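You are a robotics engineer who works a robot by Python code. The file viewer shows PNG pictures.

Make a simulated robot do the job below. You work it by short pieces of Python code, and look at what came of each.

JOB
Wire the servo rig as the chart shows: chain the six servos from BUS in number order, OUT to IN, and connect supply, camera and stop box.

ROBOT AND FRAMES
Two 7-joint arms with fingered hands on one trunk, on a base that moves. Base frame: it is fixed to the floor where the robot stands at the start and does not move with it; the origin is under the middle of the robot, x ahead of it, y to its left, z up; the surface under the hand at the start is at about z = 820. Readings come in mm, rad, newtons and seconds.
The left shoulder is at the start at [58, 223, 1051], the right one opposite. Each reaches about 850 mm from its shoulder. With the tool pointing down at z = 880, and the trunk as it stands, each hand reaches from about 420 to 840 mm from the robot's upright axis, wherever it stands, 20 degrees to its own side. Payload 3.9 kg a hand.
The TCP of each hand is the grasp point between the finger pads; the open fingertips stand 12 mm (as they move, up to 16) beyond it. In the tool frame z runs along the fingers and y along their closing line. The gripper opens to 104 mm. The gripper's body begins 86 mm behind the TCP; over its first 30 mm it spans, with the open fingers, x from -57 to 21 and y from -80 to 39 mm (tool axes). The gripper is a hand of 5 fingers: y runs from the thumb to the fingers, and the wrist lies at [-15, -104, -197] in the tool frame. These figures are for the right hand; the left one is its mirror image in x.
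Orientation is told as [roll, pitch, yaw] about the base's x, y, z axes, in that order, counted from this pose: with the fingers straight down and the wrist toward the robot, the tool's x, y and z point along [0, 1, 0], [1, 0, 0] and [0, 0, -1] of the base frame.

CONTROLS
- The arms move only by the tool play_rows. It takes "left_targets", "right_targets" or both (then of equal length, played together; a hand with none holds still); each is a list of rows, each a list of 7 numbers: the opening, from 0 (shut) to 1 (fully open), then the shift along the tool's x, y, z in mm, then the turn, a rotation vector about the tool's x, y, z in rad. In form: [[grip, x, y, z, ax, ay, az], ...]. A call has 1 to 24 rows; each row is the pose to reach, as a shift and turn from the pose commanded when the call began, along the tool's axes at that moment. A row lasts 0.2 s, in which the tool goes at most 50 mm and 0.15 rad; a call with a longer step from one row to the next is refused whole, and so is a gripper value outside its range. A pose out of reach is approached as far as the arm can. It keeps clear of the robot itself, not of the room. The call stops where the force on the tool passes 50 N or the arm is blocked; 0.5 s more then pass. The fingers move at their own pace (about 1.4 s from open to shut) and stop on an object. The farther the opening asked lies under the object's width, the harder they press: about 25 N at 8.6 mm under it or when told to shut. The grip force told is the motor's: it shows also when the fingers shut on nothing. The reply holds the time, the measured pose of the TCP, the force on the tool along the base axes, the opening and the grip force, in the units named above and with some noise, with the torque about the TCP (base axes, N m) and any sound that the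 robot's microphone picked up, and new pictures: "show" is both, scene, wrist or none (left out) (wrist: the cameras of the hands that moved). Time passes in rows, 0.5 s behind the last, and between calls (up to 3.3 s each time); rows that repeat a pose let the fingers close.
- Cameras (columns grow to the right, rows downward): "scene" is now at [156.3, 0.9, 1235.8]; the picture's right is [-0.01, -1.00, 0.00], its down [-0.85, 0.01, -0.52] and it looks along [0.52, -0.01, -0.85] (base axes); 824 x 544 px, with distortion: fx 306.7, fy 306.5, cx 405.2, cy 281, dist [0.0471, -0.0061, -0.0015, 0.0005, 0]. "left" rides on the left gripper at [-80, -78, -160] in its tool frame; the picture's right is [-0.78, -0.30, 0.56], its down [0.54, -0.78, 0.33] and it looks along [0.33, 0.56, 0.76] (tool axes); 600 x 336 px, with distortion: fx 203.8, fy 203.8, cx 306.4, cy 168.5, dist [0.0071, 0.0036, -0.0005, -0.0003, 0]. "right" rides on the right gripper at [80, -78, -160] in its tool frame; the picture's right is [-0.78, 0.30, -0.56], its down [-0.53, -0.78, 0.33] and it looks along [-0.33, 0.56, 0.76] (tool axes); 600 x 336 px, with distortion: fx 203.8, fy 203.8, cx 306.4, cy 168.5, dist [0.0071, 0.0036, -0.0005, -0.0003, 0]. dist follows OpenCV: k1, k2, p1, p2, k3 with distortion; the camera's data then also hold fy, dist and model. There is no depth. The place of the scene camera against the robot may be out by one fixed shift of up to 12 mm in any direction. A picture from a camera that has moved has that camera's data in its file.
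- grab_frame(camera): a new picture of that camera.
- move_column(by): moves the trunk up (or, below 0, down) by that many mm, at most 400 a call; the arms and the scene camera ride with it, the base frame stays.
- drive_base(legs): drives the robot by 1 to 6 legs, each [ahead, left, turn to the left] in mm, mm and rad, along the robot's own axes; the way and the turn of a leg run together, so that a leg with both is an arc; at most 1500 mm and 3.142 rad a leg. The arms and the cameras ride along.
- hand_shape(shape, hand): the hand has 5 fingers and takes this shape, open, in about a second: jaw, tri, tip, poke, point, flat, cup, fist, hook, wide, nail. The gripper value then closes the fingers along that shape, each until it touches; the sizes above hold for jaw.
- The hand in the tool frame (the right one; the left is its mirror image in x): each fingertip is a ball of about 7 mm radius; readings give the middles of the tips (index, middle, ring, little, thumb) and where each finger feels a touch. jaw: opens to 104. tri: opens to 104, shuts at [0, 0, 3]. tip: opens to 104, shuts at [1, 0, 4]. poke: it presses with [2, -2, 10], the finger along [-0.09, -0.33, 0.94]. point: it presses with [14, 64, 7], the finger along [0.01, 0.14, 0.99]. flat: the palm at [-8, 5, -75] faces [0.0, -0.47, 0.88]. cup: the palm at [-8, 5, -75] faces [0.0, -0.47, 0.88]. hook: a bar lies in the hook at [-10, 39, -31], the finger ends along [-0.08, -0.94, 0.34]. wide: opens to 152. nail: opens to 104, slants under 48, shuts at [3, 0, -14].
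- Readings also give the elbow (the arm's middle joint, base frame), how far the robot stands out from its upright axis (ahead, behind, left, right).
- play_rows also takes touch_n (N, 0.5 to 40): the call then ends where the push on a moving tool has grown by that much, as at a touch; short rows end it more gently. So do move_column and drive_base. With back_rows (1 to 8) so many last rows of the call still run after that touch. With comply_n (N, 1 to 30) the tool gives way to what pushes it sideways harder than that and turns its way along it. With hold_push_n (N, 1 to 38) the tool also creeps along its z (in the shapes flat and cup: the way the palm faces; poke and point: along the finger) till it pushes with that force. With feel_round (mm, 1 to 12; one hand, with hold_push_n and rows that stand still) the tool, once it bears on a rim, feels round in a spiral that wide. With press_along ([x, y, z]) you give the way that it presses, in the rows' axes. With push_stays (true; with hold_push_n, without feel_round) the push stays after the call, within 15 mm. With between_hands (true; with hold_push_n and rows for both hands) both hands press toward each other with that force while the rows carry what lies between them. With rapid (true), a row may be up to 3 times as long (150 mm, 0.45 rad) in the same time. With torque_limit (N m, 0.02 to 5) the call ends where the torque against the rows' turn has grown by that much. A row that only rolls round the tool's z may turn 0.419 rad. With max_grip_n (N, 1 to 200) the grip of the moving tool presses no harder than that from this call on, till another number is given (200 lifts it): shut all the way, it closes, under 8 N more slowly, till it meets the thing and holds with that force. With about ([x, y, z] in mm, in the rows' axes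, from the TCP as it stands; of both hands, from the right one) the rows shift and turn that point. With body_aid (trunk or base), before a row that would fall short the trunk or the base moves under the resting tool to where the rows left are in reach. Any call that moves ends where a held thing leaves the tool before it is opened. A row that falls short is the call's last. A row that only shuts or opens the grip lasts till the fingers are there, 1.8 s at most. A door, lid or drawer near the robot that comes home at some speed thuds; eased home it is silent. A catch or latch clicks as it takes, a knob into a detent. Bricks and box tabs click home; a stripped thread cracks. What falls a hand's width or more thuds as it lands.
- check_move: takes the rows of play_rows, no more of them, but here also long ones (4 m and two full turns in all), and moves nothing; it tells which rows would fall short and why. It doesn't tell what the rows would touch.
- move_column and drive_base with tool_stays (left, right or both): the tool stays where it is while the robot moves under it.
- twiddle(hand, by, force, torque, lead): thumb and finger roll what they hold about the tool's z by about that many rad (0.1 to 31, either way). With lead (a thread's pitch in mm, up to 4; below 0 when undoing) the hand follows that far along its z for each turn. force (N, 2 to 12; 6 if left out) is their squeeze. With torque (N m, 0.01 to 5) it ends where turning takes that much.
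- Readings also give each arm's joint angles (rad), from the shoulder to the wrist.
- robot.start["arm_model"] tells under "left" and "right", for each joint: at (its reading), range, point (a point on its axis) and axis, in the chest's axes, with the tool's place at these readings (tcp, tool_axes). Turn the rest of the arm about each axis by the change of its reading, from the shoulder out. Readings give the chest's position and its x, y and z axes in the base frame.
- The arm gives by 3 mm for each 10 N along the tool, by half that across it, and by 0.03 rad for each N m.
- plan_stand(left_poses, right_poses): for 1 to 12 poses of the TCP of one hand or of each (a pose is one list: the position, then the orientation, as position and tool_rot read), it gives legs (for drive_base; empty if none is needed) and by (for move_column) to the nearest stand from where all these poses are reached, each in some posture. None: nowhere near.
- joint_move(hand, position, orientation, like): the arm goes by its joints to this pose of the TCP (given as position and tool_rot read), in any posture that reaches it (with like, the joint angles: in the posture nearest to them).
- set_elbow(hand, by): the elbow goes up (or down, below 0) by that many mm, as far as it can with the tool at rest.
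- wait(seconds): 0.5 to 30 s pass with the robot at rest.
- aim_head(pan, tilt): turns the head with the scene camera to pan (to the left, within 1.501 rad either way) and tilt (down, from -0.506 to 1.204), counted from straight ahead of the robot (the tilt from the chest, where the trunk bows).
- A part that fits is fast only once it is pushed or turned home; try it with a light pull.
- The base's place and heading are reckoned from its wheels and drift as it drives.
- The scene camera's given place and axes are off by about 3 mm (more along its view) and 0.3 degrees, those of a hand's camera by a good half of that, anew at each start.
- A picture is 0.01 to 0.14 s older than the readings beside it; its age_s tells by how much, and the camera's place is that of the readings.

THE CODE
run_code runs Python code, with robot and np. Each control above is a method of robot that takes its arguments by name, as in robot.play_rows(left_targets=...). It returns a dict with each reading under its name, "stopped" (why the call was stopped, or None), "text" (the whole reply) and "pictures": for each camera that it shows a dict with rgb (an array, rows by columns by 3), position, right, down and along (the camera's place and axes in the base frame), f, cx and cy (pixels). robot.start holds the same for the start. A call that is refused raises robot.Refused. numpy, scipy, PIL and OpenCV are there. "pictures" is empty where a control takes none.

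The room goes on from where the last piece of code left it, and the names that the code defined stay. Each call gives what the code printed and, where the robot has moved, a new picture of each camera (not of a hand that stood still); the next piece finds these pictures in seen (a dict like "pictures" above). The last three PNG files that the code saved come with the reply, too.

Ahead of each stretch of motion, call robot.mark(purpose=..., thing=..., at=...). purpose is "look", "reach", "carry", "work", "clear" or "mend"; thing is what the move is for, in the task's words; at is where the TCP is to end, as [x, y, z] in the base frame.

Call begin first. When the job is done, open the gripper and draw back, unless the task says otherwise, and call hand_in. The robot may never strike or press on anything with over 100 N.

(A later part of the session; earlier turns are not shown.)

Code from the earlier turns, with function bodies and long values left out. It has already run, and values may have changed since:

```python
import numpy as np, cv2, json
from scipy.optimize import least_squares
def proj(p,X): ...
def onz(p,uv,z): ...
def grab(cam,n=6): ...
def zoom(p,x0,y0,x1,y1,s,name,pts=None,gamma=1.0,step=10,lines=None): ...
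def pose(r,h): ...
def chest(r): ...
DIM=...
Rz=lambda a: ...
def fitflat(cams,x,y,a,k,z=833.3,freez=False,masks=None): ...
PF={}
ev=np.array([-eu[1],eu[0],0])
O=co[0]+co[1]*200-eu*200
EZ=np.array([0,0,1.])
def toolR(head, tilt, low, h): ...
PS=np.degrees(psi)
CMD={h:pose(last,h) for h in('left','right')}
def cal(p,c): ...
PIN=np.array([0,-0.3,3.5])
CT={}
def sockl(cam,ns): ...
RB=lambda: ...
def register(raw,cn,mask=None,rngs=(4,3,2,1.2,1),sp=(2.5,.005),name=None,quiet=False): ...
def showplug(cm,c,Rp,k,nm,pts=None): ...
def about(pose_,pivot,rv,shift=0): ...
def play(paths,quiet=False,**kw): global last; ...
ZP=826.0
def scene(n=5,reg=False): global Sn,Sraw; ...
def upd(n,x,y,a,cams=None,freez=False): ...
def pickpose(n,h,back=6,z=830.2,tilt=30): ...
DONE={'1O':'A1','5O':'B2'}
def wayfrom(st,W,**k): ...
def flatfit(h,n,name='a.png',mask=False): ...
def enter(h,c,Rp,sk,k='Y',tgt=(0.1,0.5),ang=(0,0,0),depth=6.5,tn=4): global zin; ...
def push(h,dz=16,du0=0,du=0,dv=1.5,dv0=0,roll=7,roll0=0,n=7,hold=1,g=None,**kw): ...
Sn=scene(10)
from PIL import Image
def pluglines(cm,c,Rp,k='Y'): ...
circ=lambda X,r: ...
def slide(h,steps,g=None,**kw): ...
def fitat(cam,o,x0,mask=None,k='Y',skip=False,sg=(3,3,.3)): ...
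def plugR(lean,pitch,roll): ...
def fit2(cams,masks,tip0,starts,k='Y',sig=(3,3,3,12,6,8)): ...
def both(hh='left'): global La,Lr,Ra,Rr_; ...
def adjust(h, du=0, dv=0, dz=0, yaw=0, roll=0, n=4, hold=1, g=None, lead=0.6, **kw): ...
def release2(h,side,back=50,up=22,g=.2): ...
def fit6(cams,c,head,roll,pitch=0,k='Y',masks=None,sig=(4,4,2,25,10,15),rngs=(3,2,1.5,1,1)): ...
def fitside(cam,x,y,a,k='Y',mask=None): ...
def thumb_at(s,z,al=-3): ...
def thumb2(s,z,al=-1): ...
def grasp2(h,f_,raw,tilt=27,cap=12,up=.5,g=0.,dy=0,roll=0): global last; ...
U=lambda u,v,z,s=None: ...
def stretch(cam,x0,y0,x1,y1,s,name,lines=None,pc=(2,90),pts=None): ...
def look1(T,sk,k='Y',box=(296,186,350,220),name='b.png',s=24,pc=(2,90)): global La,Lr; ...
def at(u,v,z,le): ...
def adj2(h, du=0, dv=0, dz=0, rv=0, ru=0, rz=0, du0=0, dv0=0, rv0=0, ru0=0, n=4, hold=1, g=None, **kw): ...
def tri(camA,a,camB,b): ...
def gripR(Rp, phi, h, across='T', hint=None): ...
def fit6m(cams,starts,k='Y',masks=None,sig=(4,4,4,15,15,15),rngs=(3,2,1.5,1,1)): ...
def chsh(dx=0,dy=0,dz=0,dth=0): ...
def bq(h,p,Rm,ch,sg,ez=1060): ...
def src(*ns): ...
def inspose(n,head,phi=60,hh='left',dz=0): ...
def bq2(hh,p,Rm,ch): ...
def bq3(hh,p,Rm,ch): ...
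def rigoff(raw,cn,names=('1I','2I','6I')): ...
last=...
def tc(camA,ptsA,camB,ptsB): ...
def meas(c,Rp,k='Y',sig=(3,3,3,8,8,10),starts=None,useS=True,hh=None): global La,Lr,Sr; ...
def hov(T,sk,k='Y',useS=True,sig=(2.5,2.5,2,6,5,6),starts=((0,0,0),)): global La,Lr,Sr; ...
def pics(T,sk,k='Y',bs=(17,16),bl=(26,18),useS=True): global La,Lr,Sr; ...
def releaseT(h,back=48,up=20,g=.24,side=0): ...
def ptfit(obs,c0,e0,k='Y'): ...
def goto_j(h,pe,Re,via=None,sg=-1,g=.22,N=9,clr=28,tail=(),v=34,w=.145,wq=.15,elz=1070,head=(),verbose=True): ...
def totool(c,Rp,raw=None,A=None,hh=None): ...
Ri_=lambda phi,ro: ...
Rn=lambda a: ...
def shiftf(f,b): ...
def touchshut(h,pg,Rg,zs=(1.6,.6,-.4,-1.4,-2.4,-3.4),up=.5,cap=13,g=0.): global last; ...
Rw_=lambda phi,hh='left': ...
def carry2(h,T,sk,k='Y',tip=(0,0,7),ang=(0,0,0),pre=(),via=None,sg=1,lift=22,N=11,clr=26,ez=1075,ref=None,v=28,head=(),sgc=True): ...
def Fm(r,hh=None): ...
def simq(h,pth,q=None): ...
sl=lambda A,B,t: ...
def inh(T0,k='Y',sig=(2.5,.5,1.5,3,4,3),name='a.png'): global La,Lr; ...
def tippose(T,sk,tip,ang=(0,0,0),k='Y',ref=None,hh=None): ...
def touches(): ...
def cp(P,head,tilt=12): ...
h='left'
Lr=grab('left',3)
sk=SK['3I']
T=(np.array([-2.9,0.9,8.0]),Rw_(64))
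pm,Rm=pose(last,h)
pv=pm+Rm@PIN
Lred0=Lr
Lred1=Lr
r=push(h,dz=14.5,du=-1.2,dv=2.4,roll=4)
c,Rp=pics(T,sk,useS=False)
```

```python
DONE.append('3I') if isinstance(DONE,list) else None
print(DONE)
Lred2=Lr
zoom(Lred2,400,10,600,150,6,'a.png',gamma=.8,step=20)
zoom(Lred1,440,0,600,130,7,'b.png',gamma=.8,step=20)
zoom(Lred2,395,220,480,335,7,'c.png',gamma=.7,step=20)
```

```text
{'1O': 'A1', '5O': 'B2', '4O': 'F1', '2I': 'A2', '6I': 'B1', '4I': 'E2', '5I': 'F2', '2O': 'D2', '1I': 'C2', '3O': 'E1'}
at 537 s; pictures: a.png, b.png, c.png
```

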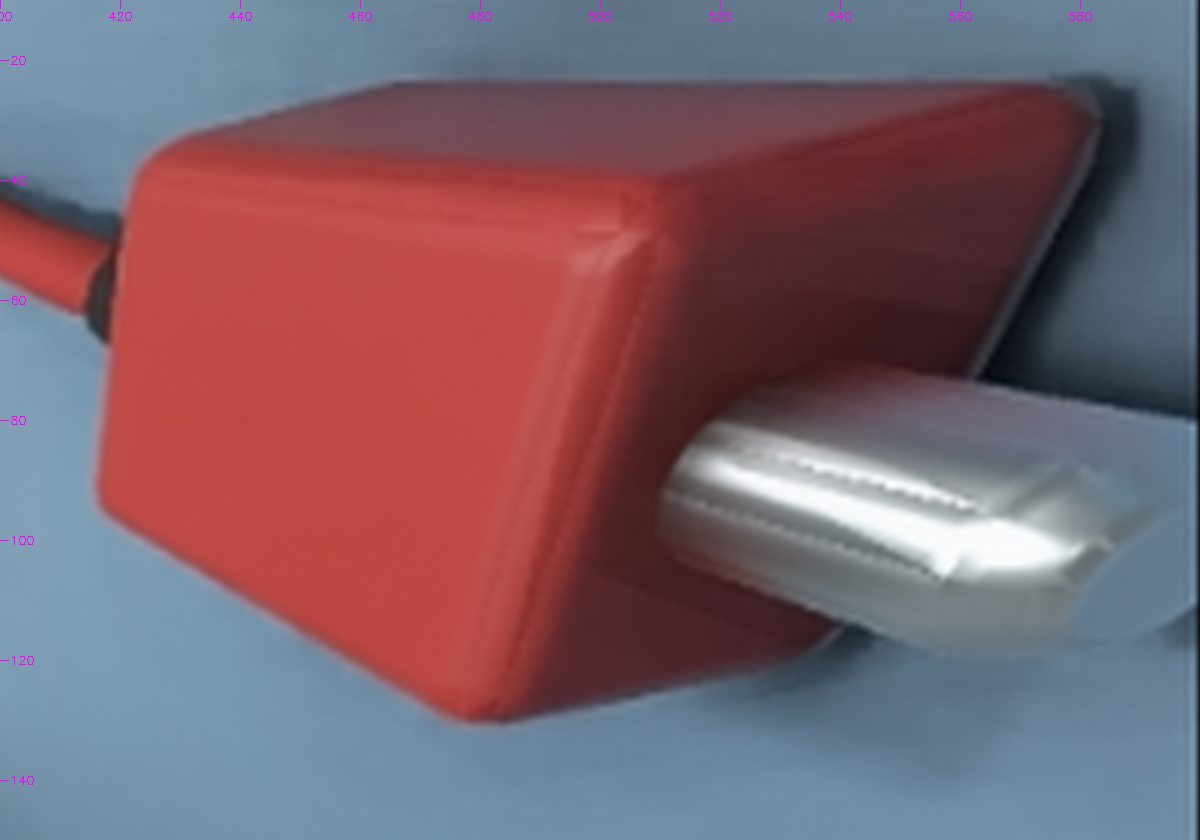

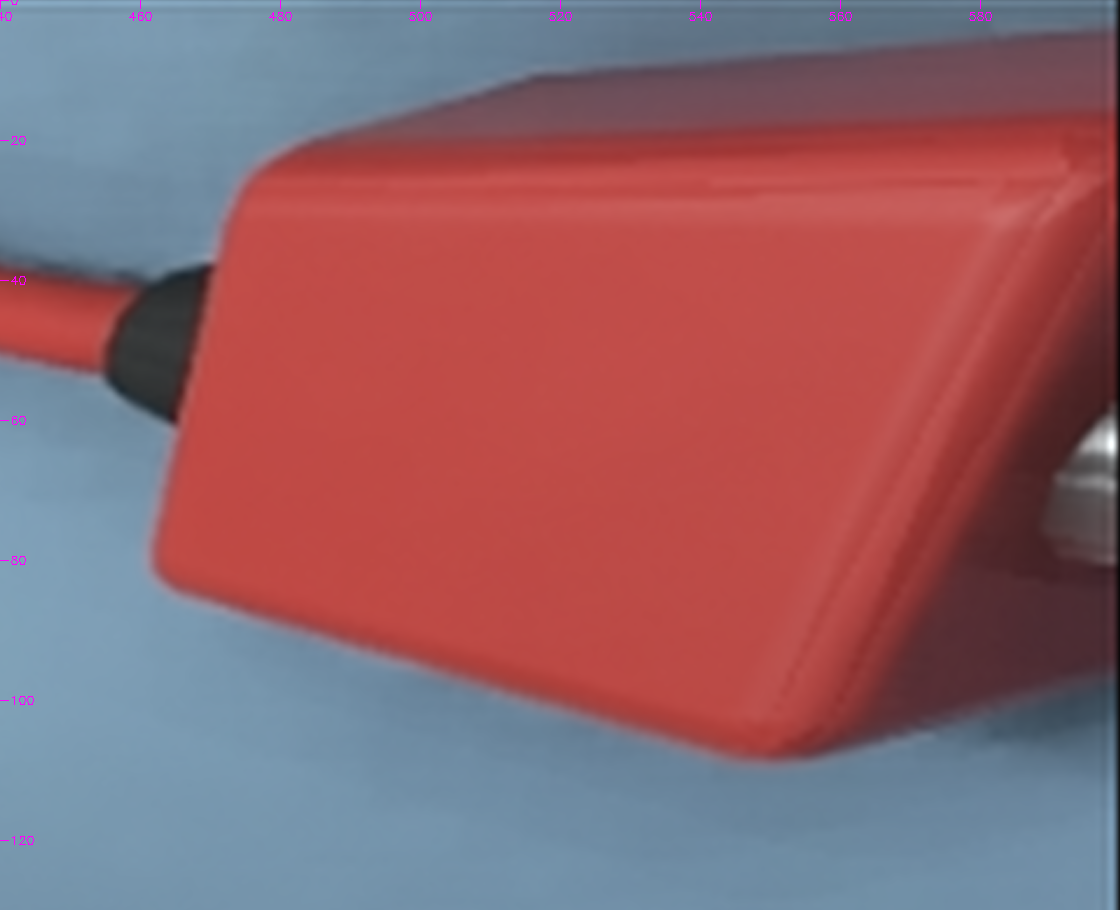

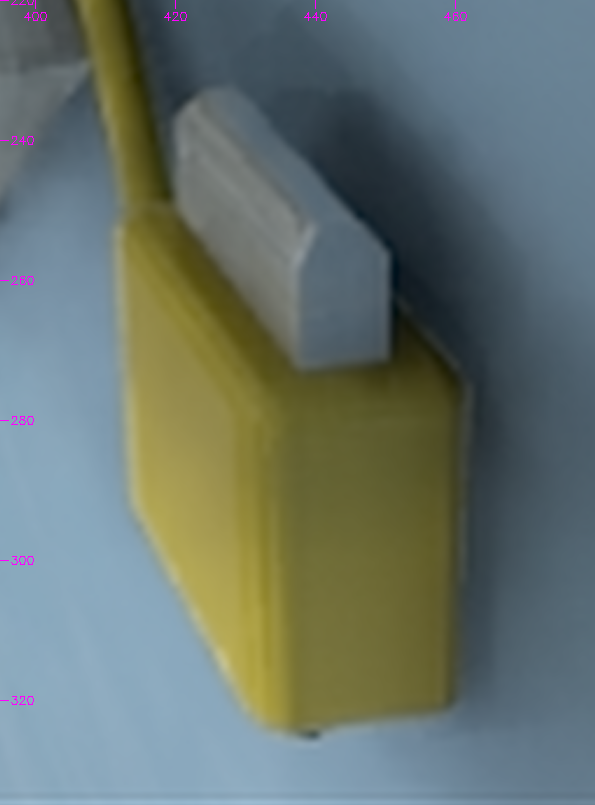

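```python
DONE['3I']='D1'
A2_=cal(Lred2,'left'); A1_=cal(Lred1,'left'); A0_=cal(Lred0,'left')
print(A2_['position'],A1_['position'])
# corners: (along, side, up) signs; side +1 = plug's left
def fR(x,ret=False):
    c=np.array([x[0],x[1],x[6]+x[5]/2]); Rp=Rz(np.radians(x[2])); S=np.array(x[3:6])/2
    obs=[(A2_,(-1,1,1),(423,33)),(A2_,(-1,-1,1),(415,96)),(A2_,(1,-1,1),(482,133)),(A2_,(1,1,1),(514,39)),(A2_,(1,1,-1),(588,23)),(A2_,(1,-1,-1),(539,119)),(A2_,(-1,1,-1),(466,23)),
         (A1_,(-1,1,1),(475,21.5)),(A1_,(-1,-1,1),(460,84)),(A1_,(1,-1,1),(553,112)),(A1_,(1,1,1),(602,16)),(A1_,(-1,1,-1),(516,10))]
    return np.r_[np.concatenate([proj(cm,c+Rp@(S*np.array(s)))[0]-uv for cm,s,uv in obs]),(x[6]-821)*3]
so=least_squares(fR,[421,326,125,25,14,14,821],loss='soft_l1'); print(so.x.round(1),so.fun.round(1))
so2=least_squares(lambda x:fR(x),[437,341,125,25,14,14,821],loss='soft_l1'); print(so2.x.round(1))
x=so.x; c=np.array([x[0],x[1],x[6]+x[5]/2]); Rp=Rz(np.radians(x[2]))
th=np.linspace(0,2*np.pi,30)
Ls=[proj(A2_,c+np.c_[np.full(30,x[3]/2+a),r_*np.cos(th),r_*np.sin(th)]@Rp.T) for a,r_ in [(0,2.75),(7,2.75),(9,1.8)]]
zoom(Lred2,400,10,600,150,6,'a.png',gamma=.8,step=20,lines=Ls)
```

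```text
[397.73 372.34 862.88] [395.94 371.1  882.71]
[438.7 339.  121.5  26.4  16.3  10.8 818.7] [-0.  -0.3  0.8 -1.4 -2.6 -1.8 -3.5  0.1  0.5 -3.6 -2.5  0.5 -0.2 -1.1 -0.   1.8  1.1  0.6  0.6  0.2  3.1  2.4 -0.5  1.6 -6.9]
[438.7 339.  121.5  26.4  16.3  10.8 818.7]
at 537 s; pictures: a.png
```

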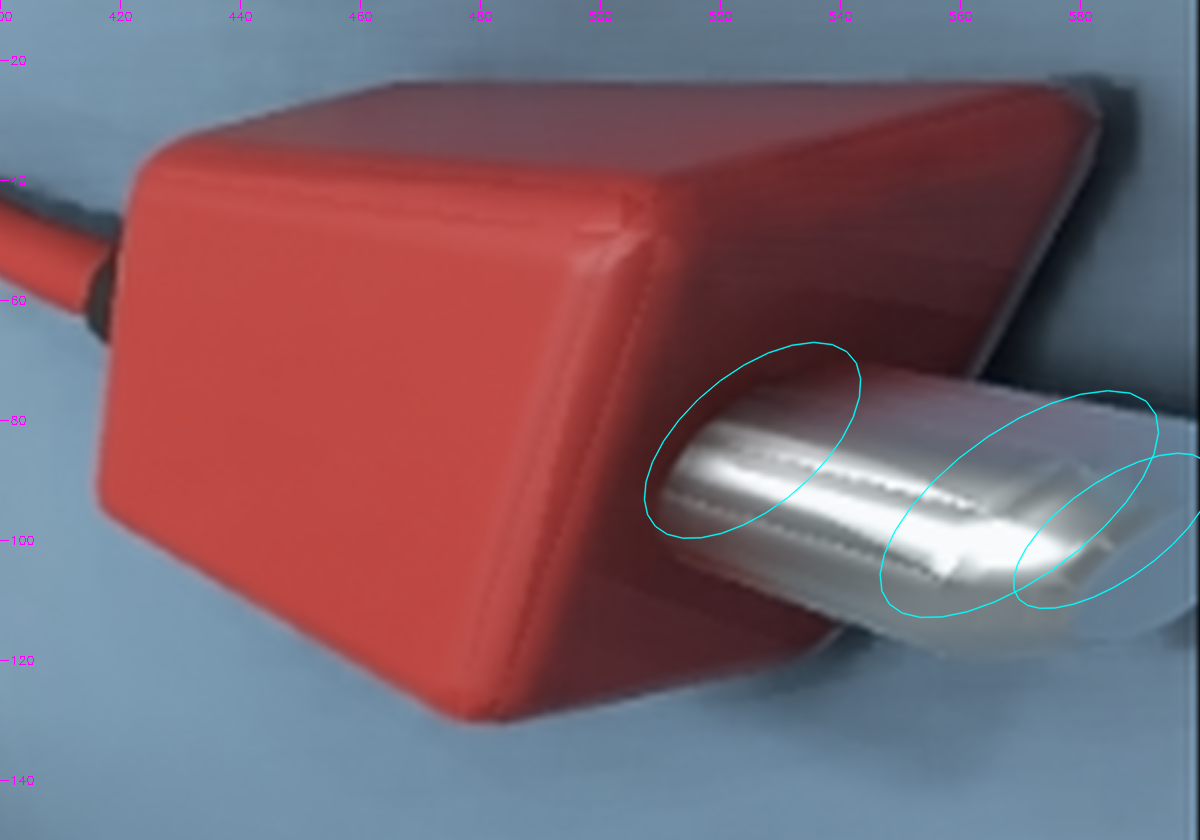

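```python
DIM['R'].update(nl=9.5,nw=5.5,nh=5.5)
scene(12); Sr=register(Sraw,'scene',quiet=True)
zoom(Sr,420,140,550,240,9,'a.png',gamma=.8,lines=sockl(Sr,['cS','cam','stop']))
zoom(Sr,570,265,700,360,9,'b.png',gamma=.9)
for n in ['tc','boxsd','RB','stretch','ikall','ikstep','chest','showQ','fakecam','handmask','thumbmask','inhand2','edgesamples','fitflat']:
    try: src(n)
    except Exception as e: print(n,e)
```

```text
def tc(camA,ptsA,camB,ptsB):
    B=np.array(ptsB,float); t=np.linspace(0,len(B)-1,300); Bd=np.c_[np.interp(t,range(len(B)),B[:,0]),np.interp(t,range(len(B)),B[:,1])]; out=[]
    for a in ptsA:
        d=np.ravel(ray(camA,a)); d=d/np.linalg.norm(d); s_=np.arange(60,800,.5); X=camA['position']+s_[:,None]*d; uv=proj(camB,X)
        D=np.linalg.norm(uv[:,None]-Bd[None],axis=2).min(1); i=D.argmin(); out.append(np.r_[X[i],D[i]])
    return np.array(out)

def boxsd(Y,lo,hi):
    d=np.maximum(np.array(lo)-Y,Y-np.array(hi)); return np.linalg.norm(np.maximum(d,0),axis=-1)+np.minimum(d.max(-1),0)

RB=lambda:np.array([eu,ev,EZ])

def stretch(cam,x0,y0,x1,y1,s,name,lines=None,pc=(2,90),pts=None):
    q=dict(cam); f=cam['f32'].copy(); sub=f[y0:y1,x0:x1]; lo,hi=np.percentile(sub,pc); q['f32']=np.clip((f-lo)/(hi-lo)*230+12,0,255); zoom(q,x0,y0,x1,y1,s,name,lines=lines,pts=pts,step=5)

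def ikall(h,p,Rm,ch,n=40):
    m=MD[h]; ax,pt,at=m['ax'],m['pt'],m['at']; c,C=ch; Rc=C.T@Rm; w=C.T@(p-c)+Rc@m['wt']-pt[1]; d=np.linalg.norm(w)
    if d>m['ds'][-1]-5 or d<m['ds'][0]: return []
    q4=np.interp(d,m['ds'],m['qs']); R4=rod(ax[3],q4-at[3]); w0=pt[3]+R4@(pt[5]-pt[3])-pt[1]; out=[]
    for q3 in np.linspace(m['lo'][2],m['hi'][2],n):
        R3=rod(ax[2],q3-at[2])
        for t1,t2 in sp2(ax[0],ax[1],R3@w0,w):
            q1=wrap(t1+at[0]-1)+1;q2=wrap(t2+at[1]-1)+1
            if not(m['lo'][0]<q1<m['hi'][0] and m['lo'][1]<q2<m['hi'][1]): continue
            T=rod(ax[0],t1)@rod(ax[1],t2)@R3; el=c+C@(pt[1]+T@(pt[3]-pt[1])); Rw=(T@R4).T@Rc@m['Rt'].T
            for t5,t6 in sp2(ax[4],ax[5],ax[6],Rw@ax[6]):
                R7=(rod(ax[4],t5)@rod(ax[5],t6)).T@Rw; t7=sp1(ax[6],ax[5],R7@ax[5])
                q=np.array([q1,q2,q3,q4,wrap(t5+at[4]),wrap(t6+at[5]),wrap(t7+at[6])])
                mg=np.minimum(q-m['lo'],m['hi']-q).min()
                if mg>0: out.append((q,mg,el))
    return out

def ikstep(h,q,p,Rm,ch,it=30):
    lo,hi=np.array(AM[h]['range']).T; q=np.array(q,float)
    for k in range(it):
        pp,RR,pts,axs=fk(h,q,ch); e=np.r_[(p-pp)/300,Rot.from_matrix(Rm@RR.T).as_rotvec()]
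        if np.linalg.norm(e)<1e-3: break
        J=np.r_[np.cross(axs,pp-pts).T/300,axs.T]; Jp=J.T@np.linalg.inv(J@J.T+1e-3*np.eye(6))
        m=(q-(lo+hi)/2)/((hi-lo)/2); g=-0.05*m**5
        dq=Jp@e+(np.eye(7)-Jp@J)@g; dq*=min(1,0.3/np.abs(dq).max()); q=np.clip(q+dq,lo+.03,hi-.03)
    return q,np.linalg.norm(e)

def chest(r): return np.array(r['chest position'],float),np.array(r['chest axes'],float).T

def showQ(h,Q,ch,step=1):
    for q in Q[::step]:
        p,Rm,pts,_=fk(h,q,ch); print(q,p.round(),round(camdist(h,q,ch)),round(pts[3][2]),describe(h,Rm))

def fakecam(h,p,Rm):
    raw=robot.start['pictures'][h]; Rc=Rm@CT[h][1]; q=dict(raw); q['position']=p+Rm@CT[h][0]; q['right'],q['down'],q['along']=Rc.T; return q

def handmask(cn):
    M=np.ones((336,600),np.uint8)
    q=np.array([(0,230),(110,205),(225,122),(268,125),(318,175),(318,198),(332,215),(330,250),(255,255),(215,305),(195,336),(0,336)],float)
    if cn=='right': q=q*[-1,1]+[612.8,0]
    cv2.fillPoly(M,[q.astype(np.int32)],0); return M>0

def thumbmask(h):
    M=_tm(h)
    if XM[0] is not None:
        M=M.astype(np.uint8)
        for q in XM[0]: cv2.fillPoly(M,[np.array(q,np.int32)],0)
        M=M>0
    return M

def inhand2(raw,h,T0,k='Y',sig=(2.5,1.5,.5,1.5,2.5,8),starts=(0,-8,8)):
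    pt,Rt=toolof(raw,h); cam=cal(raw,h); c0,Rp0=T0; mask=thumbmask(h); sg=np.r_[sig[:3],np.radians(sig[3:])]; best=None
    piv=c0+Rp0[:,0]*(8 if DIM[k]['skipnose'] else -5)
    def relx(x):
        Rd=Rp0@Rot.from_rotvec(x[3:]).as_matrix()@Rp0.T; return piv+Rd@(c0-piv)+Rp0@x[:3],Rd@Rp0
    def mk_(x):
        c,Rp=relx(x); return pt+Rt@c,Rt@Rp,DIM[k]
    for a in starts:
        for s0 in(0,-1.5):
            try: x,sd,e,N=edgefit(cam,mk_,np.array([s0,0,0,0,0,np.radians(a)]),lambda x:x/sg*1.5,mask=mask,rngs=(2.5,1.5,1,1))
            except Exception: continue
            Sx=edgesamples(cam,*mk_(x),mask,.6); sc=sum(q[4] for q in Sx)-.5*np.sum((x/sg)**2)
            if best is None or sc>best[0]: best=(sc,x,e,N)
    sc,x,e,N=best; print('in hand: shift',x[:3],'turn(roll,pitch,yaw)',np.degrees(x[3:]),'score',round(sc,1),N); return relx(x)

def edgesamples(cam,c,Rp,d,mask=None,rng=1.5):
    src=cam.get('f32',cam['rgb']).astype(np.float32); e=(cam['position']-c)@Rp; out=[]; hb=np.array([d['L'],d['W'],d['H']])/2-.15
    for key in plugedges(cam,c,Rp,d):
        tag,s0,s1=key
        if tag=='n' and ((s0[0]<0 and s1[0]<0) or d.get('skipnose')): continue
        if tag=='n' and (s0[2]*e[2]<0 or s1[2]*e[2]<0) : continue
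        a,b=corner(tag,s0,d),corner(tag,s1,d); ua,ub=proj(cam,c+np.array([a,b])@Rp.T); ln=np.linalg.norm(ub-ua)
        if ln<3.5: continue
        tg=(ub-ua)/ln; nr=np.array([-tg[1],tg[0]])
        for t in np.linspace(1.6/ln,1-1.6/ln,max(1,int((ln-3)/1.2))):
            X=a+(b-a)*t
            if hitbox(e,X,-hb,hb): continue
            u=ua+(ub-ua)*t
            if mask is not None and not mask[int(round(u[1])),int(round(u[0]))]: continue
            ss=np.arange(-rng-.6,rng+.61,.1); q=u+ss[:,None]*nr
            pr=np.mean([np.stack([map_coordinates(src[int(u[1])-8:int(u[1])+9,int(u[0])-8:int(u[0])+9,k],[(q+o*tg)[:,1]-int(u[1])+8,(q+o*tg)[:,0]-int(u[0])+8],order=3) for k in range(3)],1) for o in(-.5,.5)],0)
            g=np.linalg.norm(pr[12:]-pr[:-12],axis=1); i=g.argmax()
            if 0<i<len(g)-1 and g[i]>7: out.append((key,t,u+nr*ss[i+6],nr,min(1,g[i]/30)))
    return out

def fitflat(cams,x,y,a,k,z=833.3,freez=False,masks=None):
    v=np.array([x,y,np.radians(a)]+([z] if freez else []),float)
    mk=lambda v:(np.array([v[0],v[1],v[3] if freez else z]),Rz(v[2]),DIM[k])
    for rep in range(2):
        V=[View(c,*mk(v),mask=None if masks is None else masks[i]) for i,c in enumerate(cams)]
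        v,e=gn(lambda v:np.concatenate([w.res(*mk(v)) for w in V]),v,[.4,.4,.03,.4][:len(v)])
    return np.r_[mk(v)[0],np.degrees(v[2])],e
at 537 s; pictures: a.png, b.png
```

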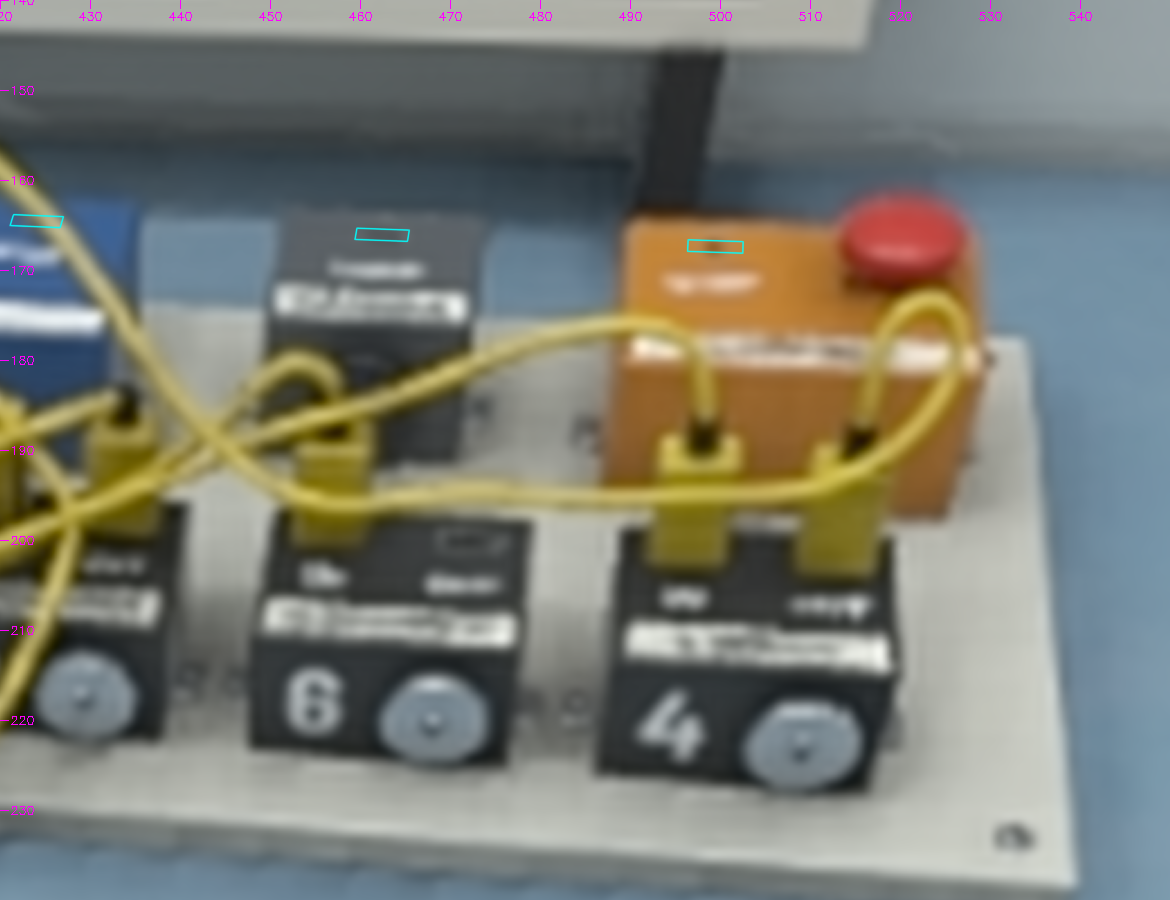

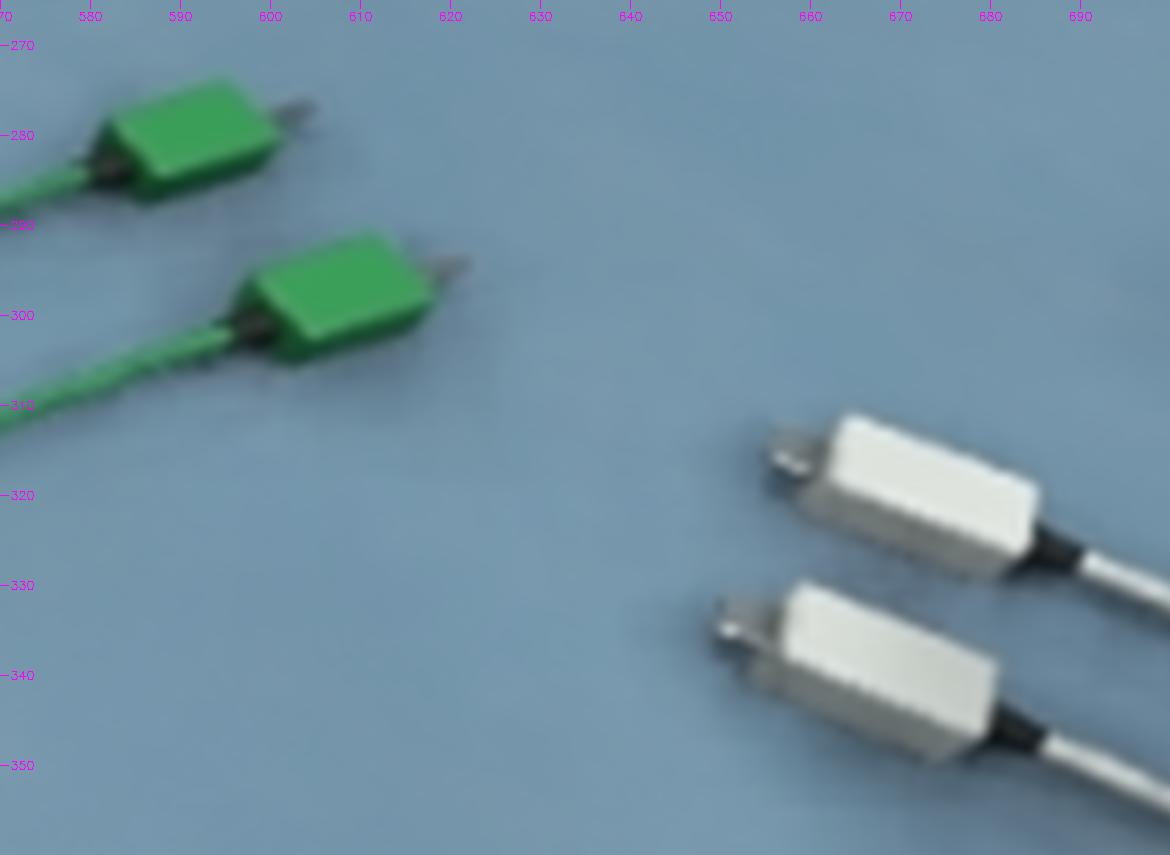

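```python
for n in ['G1','G2','W1','W2']:
    upd(n,*PF[n][[0,1,3]])
ch=chest(last); print(ch[0], last['robot x, y, heading'])
for hh in ('left','right'):
    print(hh)
    for n in ['G1','G2','W1','W2']:
        pg,Rg=pickpose(n,hh,back=5,z=829,tilt=27); print('  ',n,bq3(hh,pg,Rg,ch))
    for n in ['stop','cS','cam','cV','BUS','cP','sup']:
        o=[]
        for d in ((-45,-25,0,25) if n in('stop','cS','cP','sup') else (0,)):
            p_,R_=inspose(n,PS+d,63,hh,dz=-9); o.append('%d: %s'%(d,bq3(hh,p_,R_,ch)))
        print('  ',n,' | '.join(o))
```

```text
G1 [ 579.42 -231.46  826.    -46.49] 4.4
G2 [ 551.39 -256.83  826.    -47.15] 4.6
W1 [ 543.07 -339.56  826.     79.44] 5.7
W2 [ 505.73 -332.43  826.     79.68] 5.7
[  30.2 -159.3 1062.2] [13.4, -159.6, 0.0]
left
   G1 0.41/106/1133 0.45/106/1064
   G2 0.41/106/1065 0.39/106/1065
   W1    --       --   
   W2    --       --   
   stop -45:    --       --    | -25: 0.43/106/1083 0.49/106/1011 | 0: 0.47/106/1016 0.43/106/1101 | 25: 0.23/106/1129 0.43/106/1105
   cS -45:    --       --    | -25: 0.43/106/1079 0.43/105/1001 | 0: 0.43/106/1094 0.52/106/1084 | 25: 0.11/106/ 972 0.43/106/1103
   cam 0: 0.45/106/1054 0.43/106/1100
   cV 0: 0.43/106/1091 0.59/106/1063
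   BUS 0: 0.43/106/1088 0.43/106/1053
   cP -45:    --       --    | -25: 0.43/106/1064 0.41/101/ 972 | 0: 0.43/106/1084 0.43/106/1038 | 25: 0.36/106/ 950 0.43/106/1092
   sup -45:    --       --    | -25:    --       --    | 0: 0.43/106/1076 0.46/106/1008 | 25: 0.40/106/1047 0.43/106/1082
right
   G1 0.11/102/1108 0.11/101/1101
   G2 0.18/ 97/1131 0.18/ 97/1131
   W1 0.43/106/1100 0.43/106/1100
   W2 0.31/106/1107 0.31/106/1107
   stop -45:    --       --    | -25: 0.18/106/1023 0.18/106/1023 | 0: 0.22/106/1024 0.22/106/1024 | 25:    --       --   
   cS -45:    --       --    | -25:    --       --    | 0:    --       --    | 25:    --       --   
   cam 0:    --       --   
   cV 0:    --       --   
   BUS 0:    --       --   
   cP -45:    --       --    | -25:    --       --    | 0:    --       --    | 25:    --       --   
   sup -45:    --       --    | -25:    --       --    | 0:    --       --    | 25:    --       --
at 537 s; pictures: none, as the robot has not moved
```

```python
def pk(x,y,a,hh,ch_,tilt=27):
    Rg=toolR(a,tilt,'little',hh); d=np.array([np.cos(np.radians(a)),np.sin(np.radians(a)),0]); return np.array([x,y,829])-d*5-Rg@PIN,Rg
for hh in ('left','right'):
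    for (x,y) in [(580,-230),(620,-200),(570,-130),(680,-230)]:
        print(hh,x,y)
        for a in (-60,-80,-100,-120,-140,-160,180):
            print('    ',a,bq3(hh,*pk(x,y,a,hh,ch),ch))
```

```text
left 580 -230
     -60 0.43/106/1153 0.41/106/1153
     -80 0.43/106/1145 0.43/106/1145
     -100 0.43/106/1134 0.43/106/1134
     -120 0.42/106/1123 0.43/106/1123
     -140 0.32/106/1119 0.42/106/1082
     -160 0.43/ 97/1078 0.47/ 98/1037
     180    --       --   
left 620 -200
     -60 0.43/106/1141 0.43/106/1141
     -80 0.43/106/1134 0.43/106/1134
     -100 0.43/106/1124 0.43/106/1124
     -120 0.30/106/1001 0.43/106/1112
     -140 0.37/105/1090 0.41/106/1061
     -160    --       --   
     180    --       --   
left 570 -130
     -60 0.43/106/1143 0.43/106/1143
     -80 0.43/106/1132 0.43/106/1132
     -100 0.43/106/1125 0.43/106/1125
     -120 0.36/106/1016 0.43/106/1118
     -140 0.35/106/1122 0.42/106/1083
     -160 0.43/ 95/1093 0.48/ 97/1041
     180 0.42/ 61/1029 0.42/ 61/1029
left 680 -230
     -60 0.42/106/1121 0.42/106/1121
     -80 0.43/106/1117 0.43/106/1117
     -100 0.43/106/1105 0.43/106/1105
     -120 0.15/106/1104 0.50/106/1065
     -140    --       --   
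     -160    --       --   
     180    --       --   
right 580 -230
     -60    --       --   
     -80    --       --   
     -100    --       --   
     -120    --       --   
     -140    --       --   
     -160    --       --   
     180 0.38/ 47/1047 0.36/ 48/1036
right 620 -200
     -60    --       --   
     -80    --       --   
     -100    --       --   
     -120    --       --   
     -140    --       --   
     -160    --       --   
     180    --       --   
right 570 -130
     -60    --       --   
     -80    --       --   
     -100    --       --   
     -120    --       --   
     -140    --       --   
     -160    --       --   
     180    --       --   
right 680 -230
     -60    --       --   
     -80    --       --   
     -100    --       --   
     -120    --       --   
     -140    --       --   
     -160    --       --   
     180    --       --
at 537 s; pictures: none, as the robot has not moved
```

```python
rows,end=release2(h,-3.3,back=45,up=20)
robot.mark(purpose='clear',thing='yellow plug in servo 3 IN',at=[float(x) for x in end[0]])
pth=rows+wayfrom(rows[-1],[end],v=16)
r=play({h:pth},touch_n=6)
print(r.get('heard'))
scene(6); zoom(Sn,270,140,400,250,8,'a.png',gamma=.8)
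```

```text
t 540.7 stopped None
  left [542.8 325.7 900.7] dcmd [-0.39  1.55  0.  ] drot [ 0.15 -0.25  0.08] F [0.6, -0.2, 0.7] T [-0.01, -0.01, 0.01] w 23.1 gf 0.0 q [ 1.59  1.67 -1.68  1.67 -0.06  0.53  0.34] 
    tips [-0.1, 18.7, 4.5] [-0.4, -20.2, 3.8]
   left joints allow a turn about the tool's z of [3.142, -2.269]
None
at 541 s; pictures: scene, left, a.png
```

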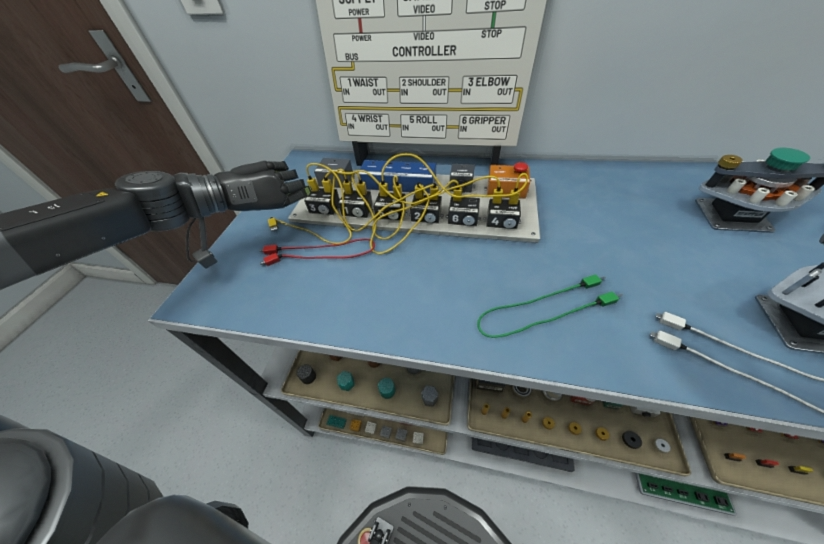

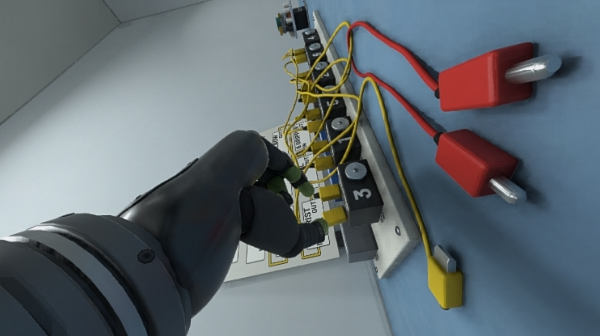

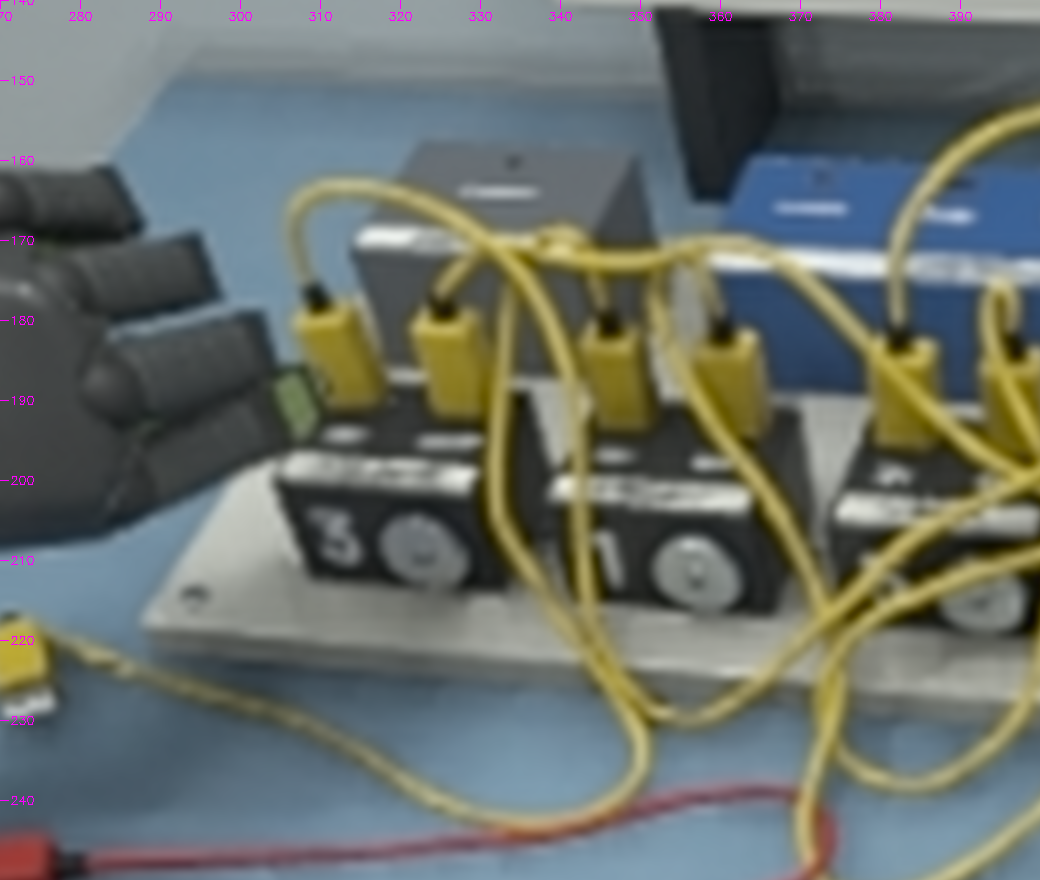

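```python
Lr=grab('left',6); La=cal(Lr,'left'); Lred3=Lr
for a0 in(-125,-145,-160):
    f_,e=fitflat([Sn],500,393,a0,'Y',z=ZP); print(f_,e)
a_=onz(Sn,[[272.5,221.5]],ZP+3)[0]; b_=onz(Sn,[[274,227.5]],ZP)[0]; print(a_,b_,np.degrees(np.arctan2(*(b_-a_)[[1,0]])))
f_,e=fitflat([Sn],a_[0],a_[1],np.degrees(np.arctan2(*(b_-a_)[[1,0]])),'Y',z=ZP); print(f_,e); fC=f_
showplug(La,f_[:3],Rz(np.radians(f_[3])),'Y','a.png'); showplug(Sn,f_[:3],Rz(np.radians(f_[3])),'Y','b.png')
ch=chest(last)
for a in (-100,-120,-135,-150,-165):
    print(a,bq3('left',*pk(f_[0],f_[1],a,'left',ch),ch), '| tilt 15',bq3('left',*pk(f_[0],f_[1],a,'left',ch,15),ch))
```

```text
[ 502.11  389.68  826.   -131.11] 8.785276721967811
[ 502.09  389.73  826.   -134.65] 9.005239657603706
[ 502.02  389.68  826.   -134.43] 9.510863842827455
[504.6  390.78 829.  ] [492.45 377.83 826.  ] -133.15339702521297
[ 502.01  389.7   826.   -134.43] 9.106275438546128
-100 0.43/ 97/1067 0.42/ 98/1048 | tilt 15 0.43/104/1067 0.43/104/1067
-120 0.41/ 62/1024 0.41/ 62/1024 | tilt 15 0.43/ 82/1074 0.42/ 82/1065
-135    --       --    | tilt 15 0.43/ 54/1070 0.43/ 53/1053
-150    --       --    | tilt 15    --       --   
-165    --       --    | tilt 15    --       --
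at 541 s; pictures: a.png, b.png
```

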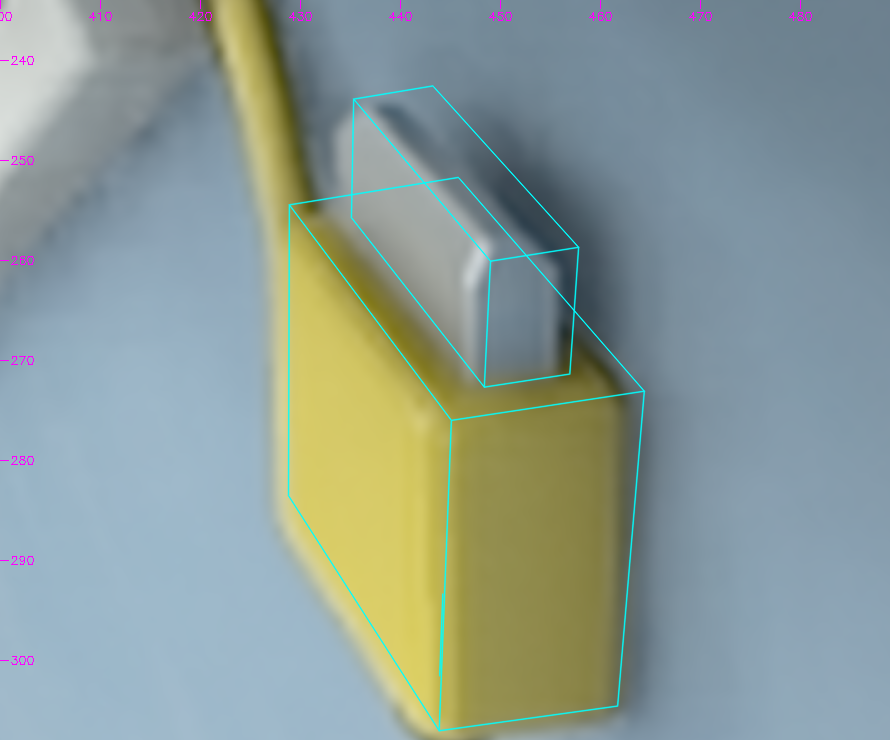

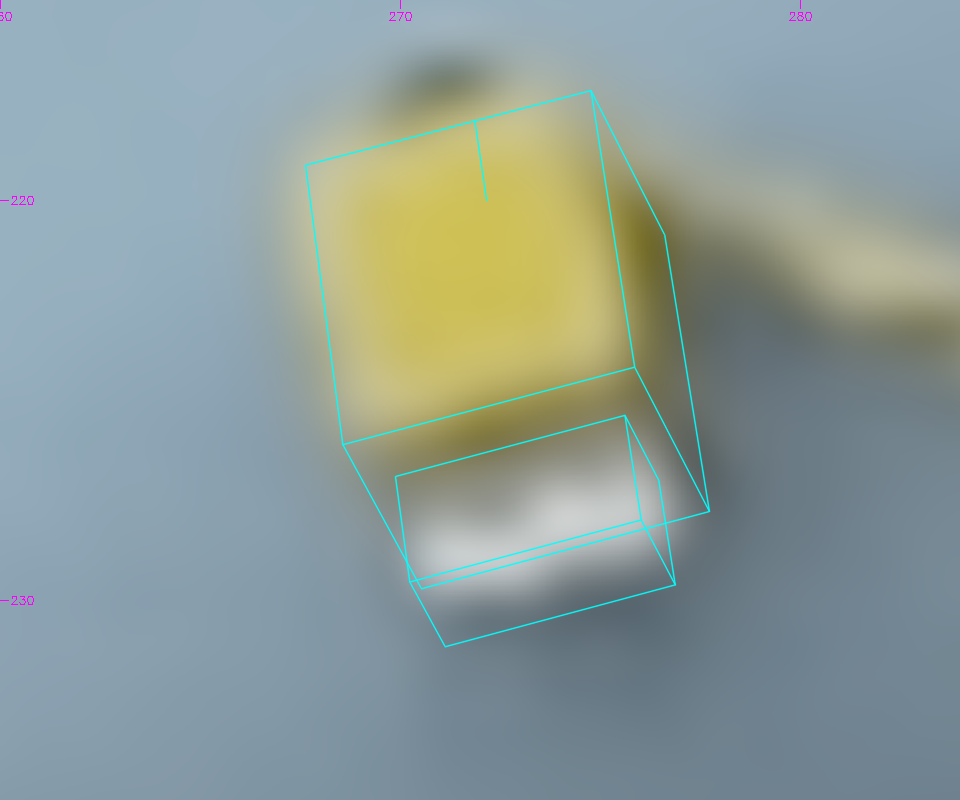

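```python
PF['C1']=fC
h='left'
pg,Rg=pickpose('G1',h,back=5.5,z=829,tilt=27)
p0,R0_=CMD[h]
pth=goto_j(h,pg+EZ*45,Rg,via=[np.array([500,230,950.]),np.array([495,60,955.]),np.array([525,-110,930.])],sg=1,g=.24,N=11,tail=[(pg+EZ*13,Rg,.24)],head=[(p0-ev*12+EZ*25,R0_,.24)],elz=1090,v=42)
o_=simq(h,pth)
```

```text
cost 5.4
[ 1.59  1.71 -1.61  1.72 -0.18  0.54  0.48] [532. 321. 926.] 106 1060 nose head  -67 elev  -79 | z head    5 tilt   64 | y head  -79 elev  10
[ 1.68  1.64 -1.58  1.69 -0.43  0.9   0.31] [517. 254. 943.] 106 1057 nose head   29 elev  -77 | z head  -13 tilt   70 | y head -106 elev  -8
[ 1.77  1.46 -1.55  1.71 -0.65  1.19  0.12] [505. 167. 950.] 106 1059 nose head   29 elev  -60 | z head  -36 tilt   70 | y head -137 elev -28
[ 1.85  1.16 -1.54  1.74 -0.89  1.37 -0.07] [504.  58. 951.] 106 1075 nose head   12 elev  -42 | z head  -60 tilt   65 | y head -179 elev -46
[ 1.91  0.79 -1.56  1.75 -1.21  1.43 -0.26] [518. -51. 937.] 106 1099 nose head   -5 elev  -22 | z head  -76 tilt   54 | y head  119 elev -53
[ 1.92  0.43 -1.64  1.71 -1.66  1.46 -0.44] [ 545. -145.  904.] 106 1113 nose head  -25 elev   -7 | z head  -78 tilt   38 | y head   69 elev -33
[ 1.9   0.09 -1.79  1.64 -2.18  1.54 -0.6 ] [ 575. -226.  877.] 106 1106 nose head  -46 elev   -1 | z head  -46 tilt   27 | y head   43 elev   0
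min clear [ 46. 113.  88.  14.  12.  20.  50.  51.  85.  48.  79.  96.]
31 rows: every row is in reach
camdist min 106.0 err 0.0 q end [ 1.93  0.05 -1.93  1.63 -2.16  1.43 -0.51] clear [ 46. 113.  88.  14.  12.  20.  50.  51.  85.  48.  79.  96.]
at 541 s; pictures: scene
```

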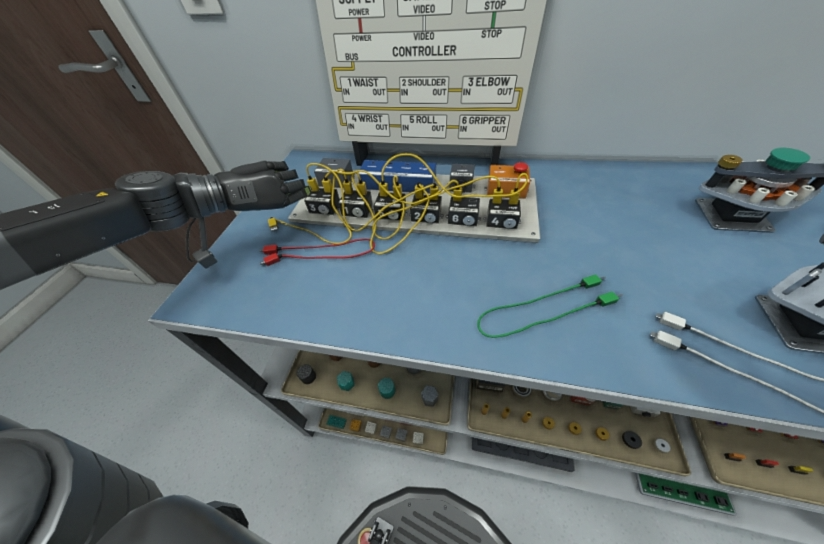

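```python
Cc=np.array([RB()@(p+Rm@CT[h][0]-O) for p,Rm,_ in pth]); print(Cc.round()[::2].tolist())
ok=all((c[2]>70) or (c[1]<-170) or c[0]<-30 for c in Cc); print(ok)
if ok:
    robot.mark(purpose='reach',thing='green lead plug',at=[float(x) for x in pg])
    r=play({h:pth+[pth[-1]]})
    f_,T_,raw=flatfit(h,'G1',mask=True); PF['G1']=f_
    Image.fromarray(cv2.resize(raw['rgb'],None,fx=2,fy=2,interpolation=cv2.INTER_CUBIC)).save('l.png')
```

```text
[[-94.0, -233.0, 37.0], [-103.0, -226.0, 51.0], [-106.0, -208.0, 64.0], [-97.0, -183.0, 80.0], [-71.0, -154.0, 99.0], [-29.0, -125.0, 121.0], [26.0, -98.0, 145.0], [93.0, -79.0, 169.0], [166.0, -69.0, 192.0], [243.0, -70.0, 211.0], [318.0, -82.0, 224.0], [388.0, -103.0, 230.0], [453.0, -132.0, 226.0], [510.0, -167.0, 214.0], [560.0, -209.0, 196.0], [570.0, -218.0, 159.0]]
True
t 548.6 stopped None
  left [ 574.8 -226.5  842.5] dcmd [ 0.04 -0.39 -2.62] drot [-0.11  0.13 -0.14] F [0.0, 0.0, -1.0] T [-0.05, 0.0, -0.06] w 23.1 gf 0.1 q [ 1.93  0.05 -1.94  1.64 -2.15  1.42 -0.5 ] 
    tips [-0.1, 18.7, 4.5] [-0.4, -20.2, 3.8]
   left joints allow a turn about the tool's z of [1.047, -4.189]
G1 hand cam [ 580.37 -230.7   826.    -48.6 ] 5.0 was [ 579.42 -231.46  826.    -46.49] tag-reading [-0.38 -2.56  2.  ]
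T [ 3.68  3.21 18.88] yaw -2.0
at 549 s; pictures: scene, left, a.png, l.png
```

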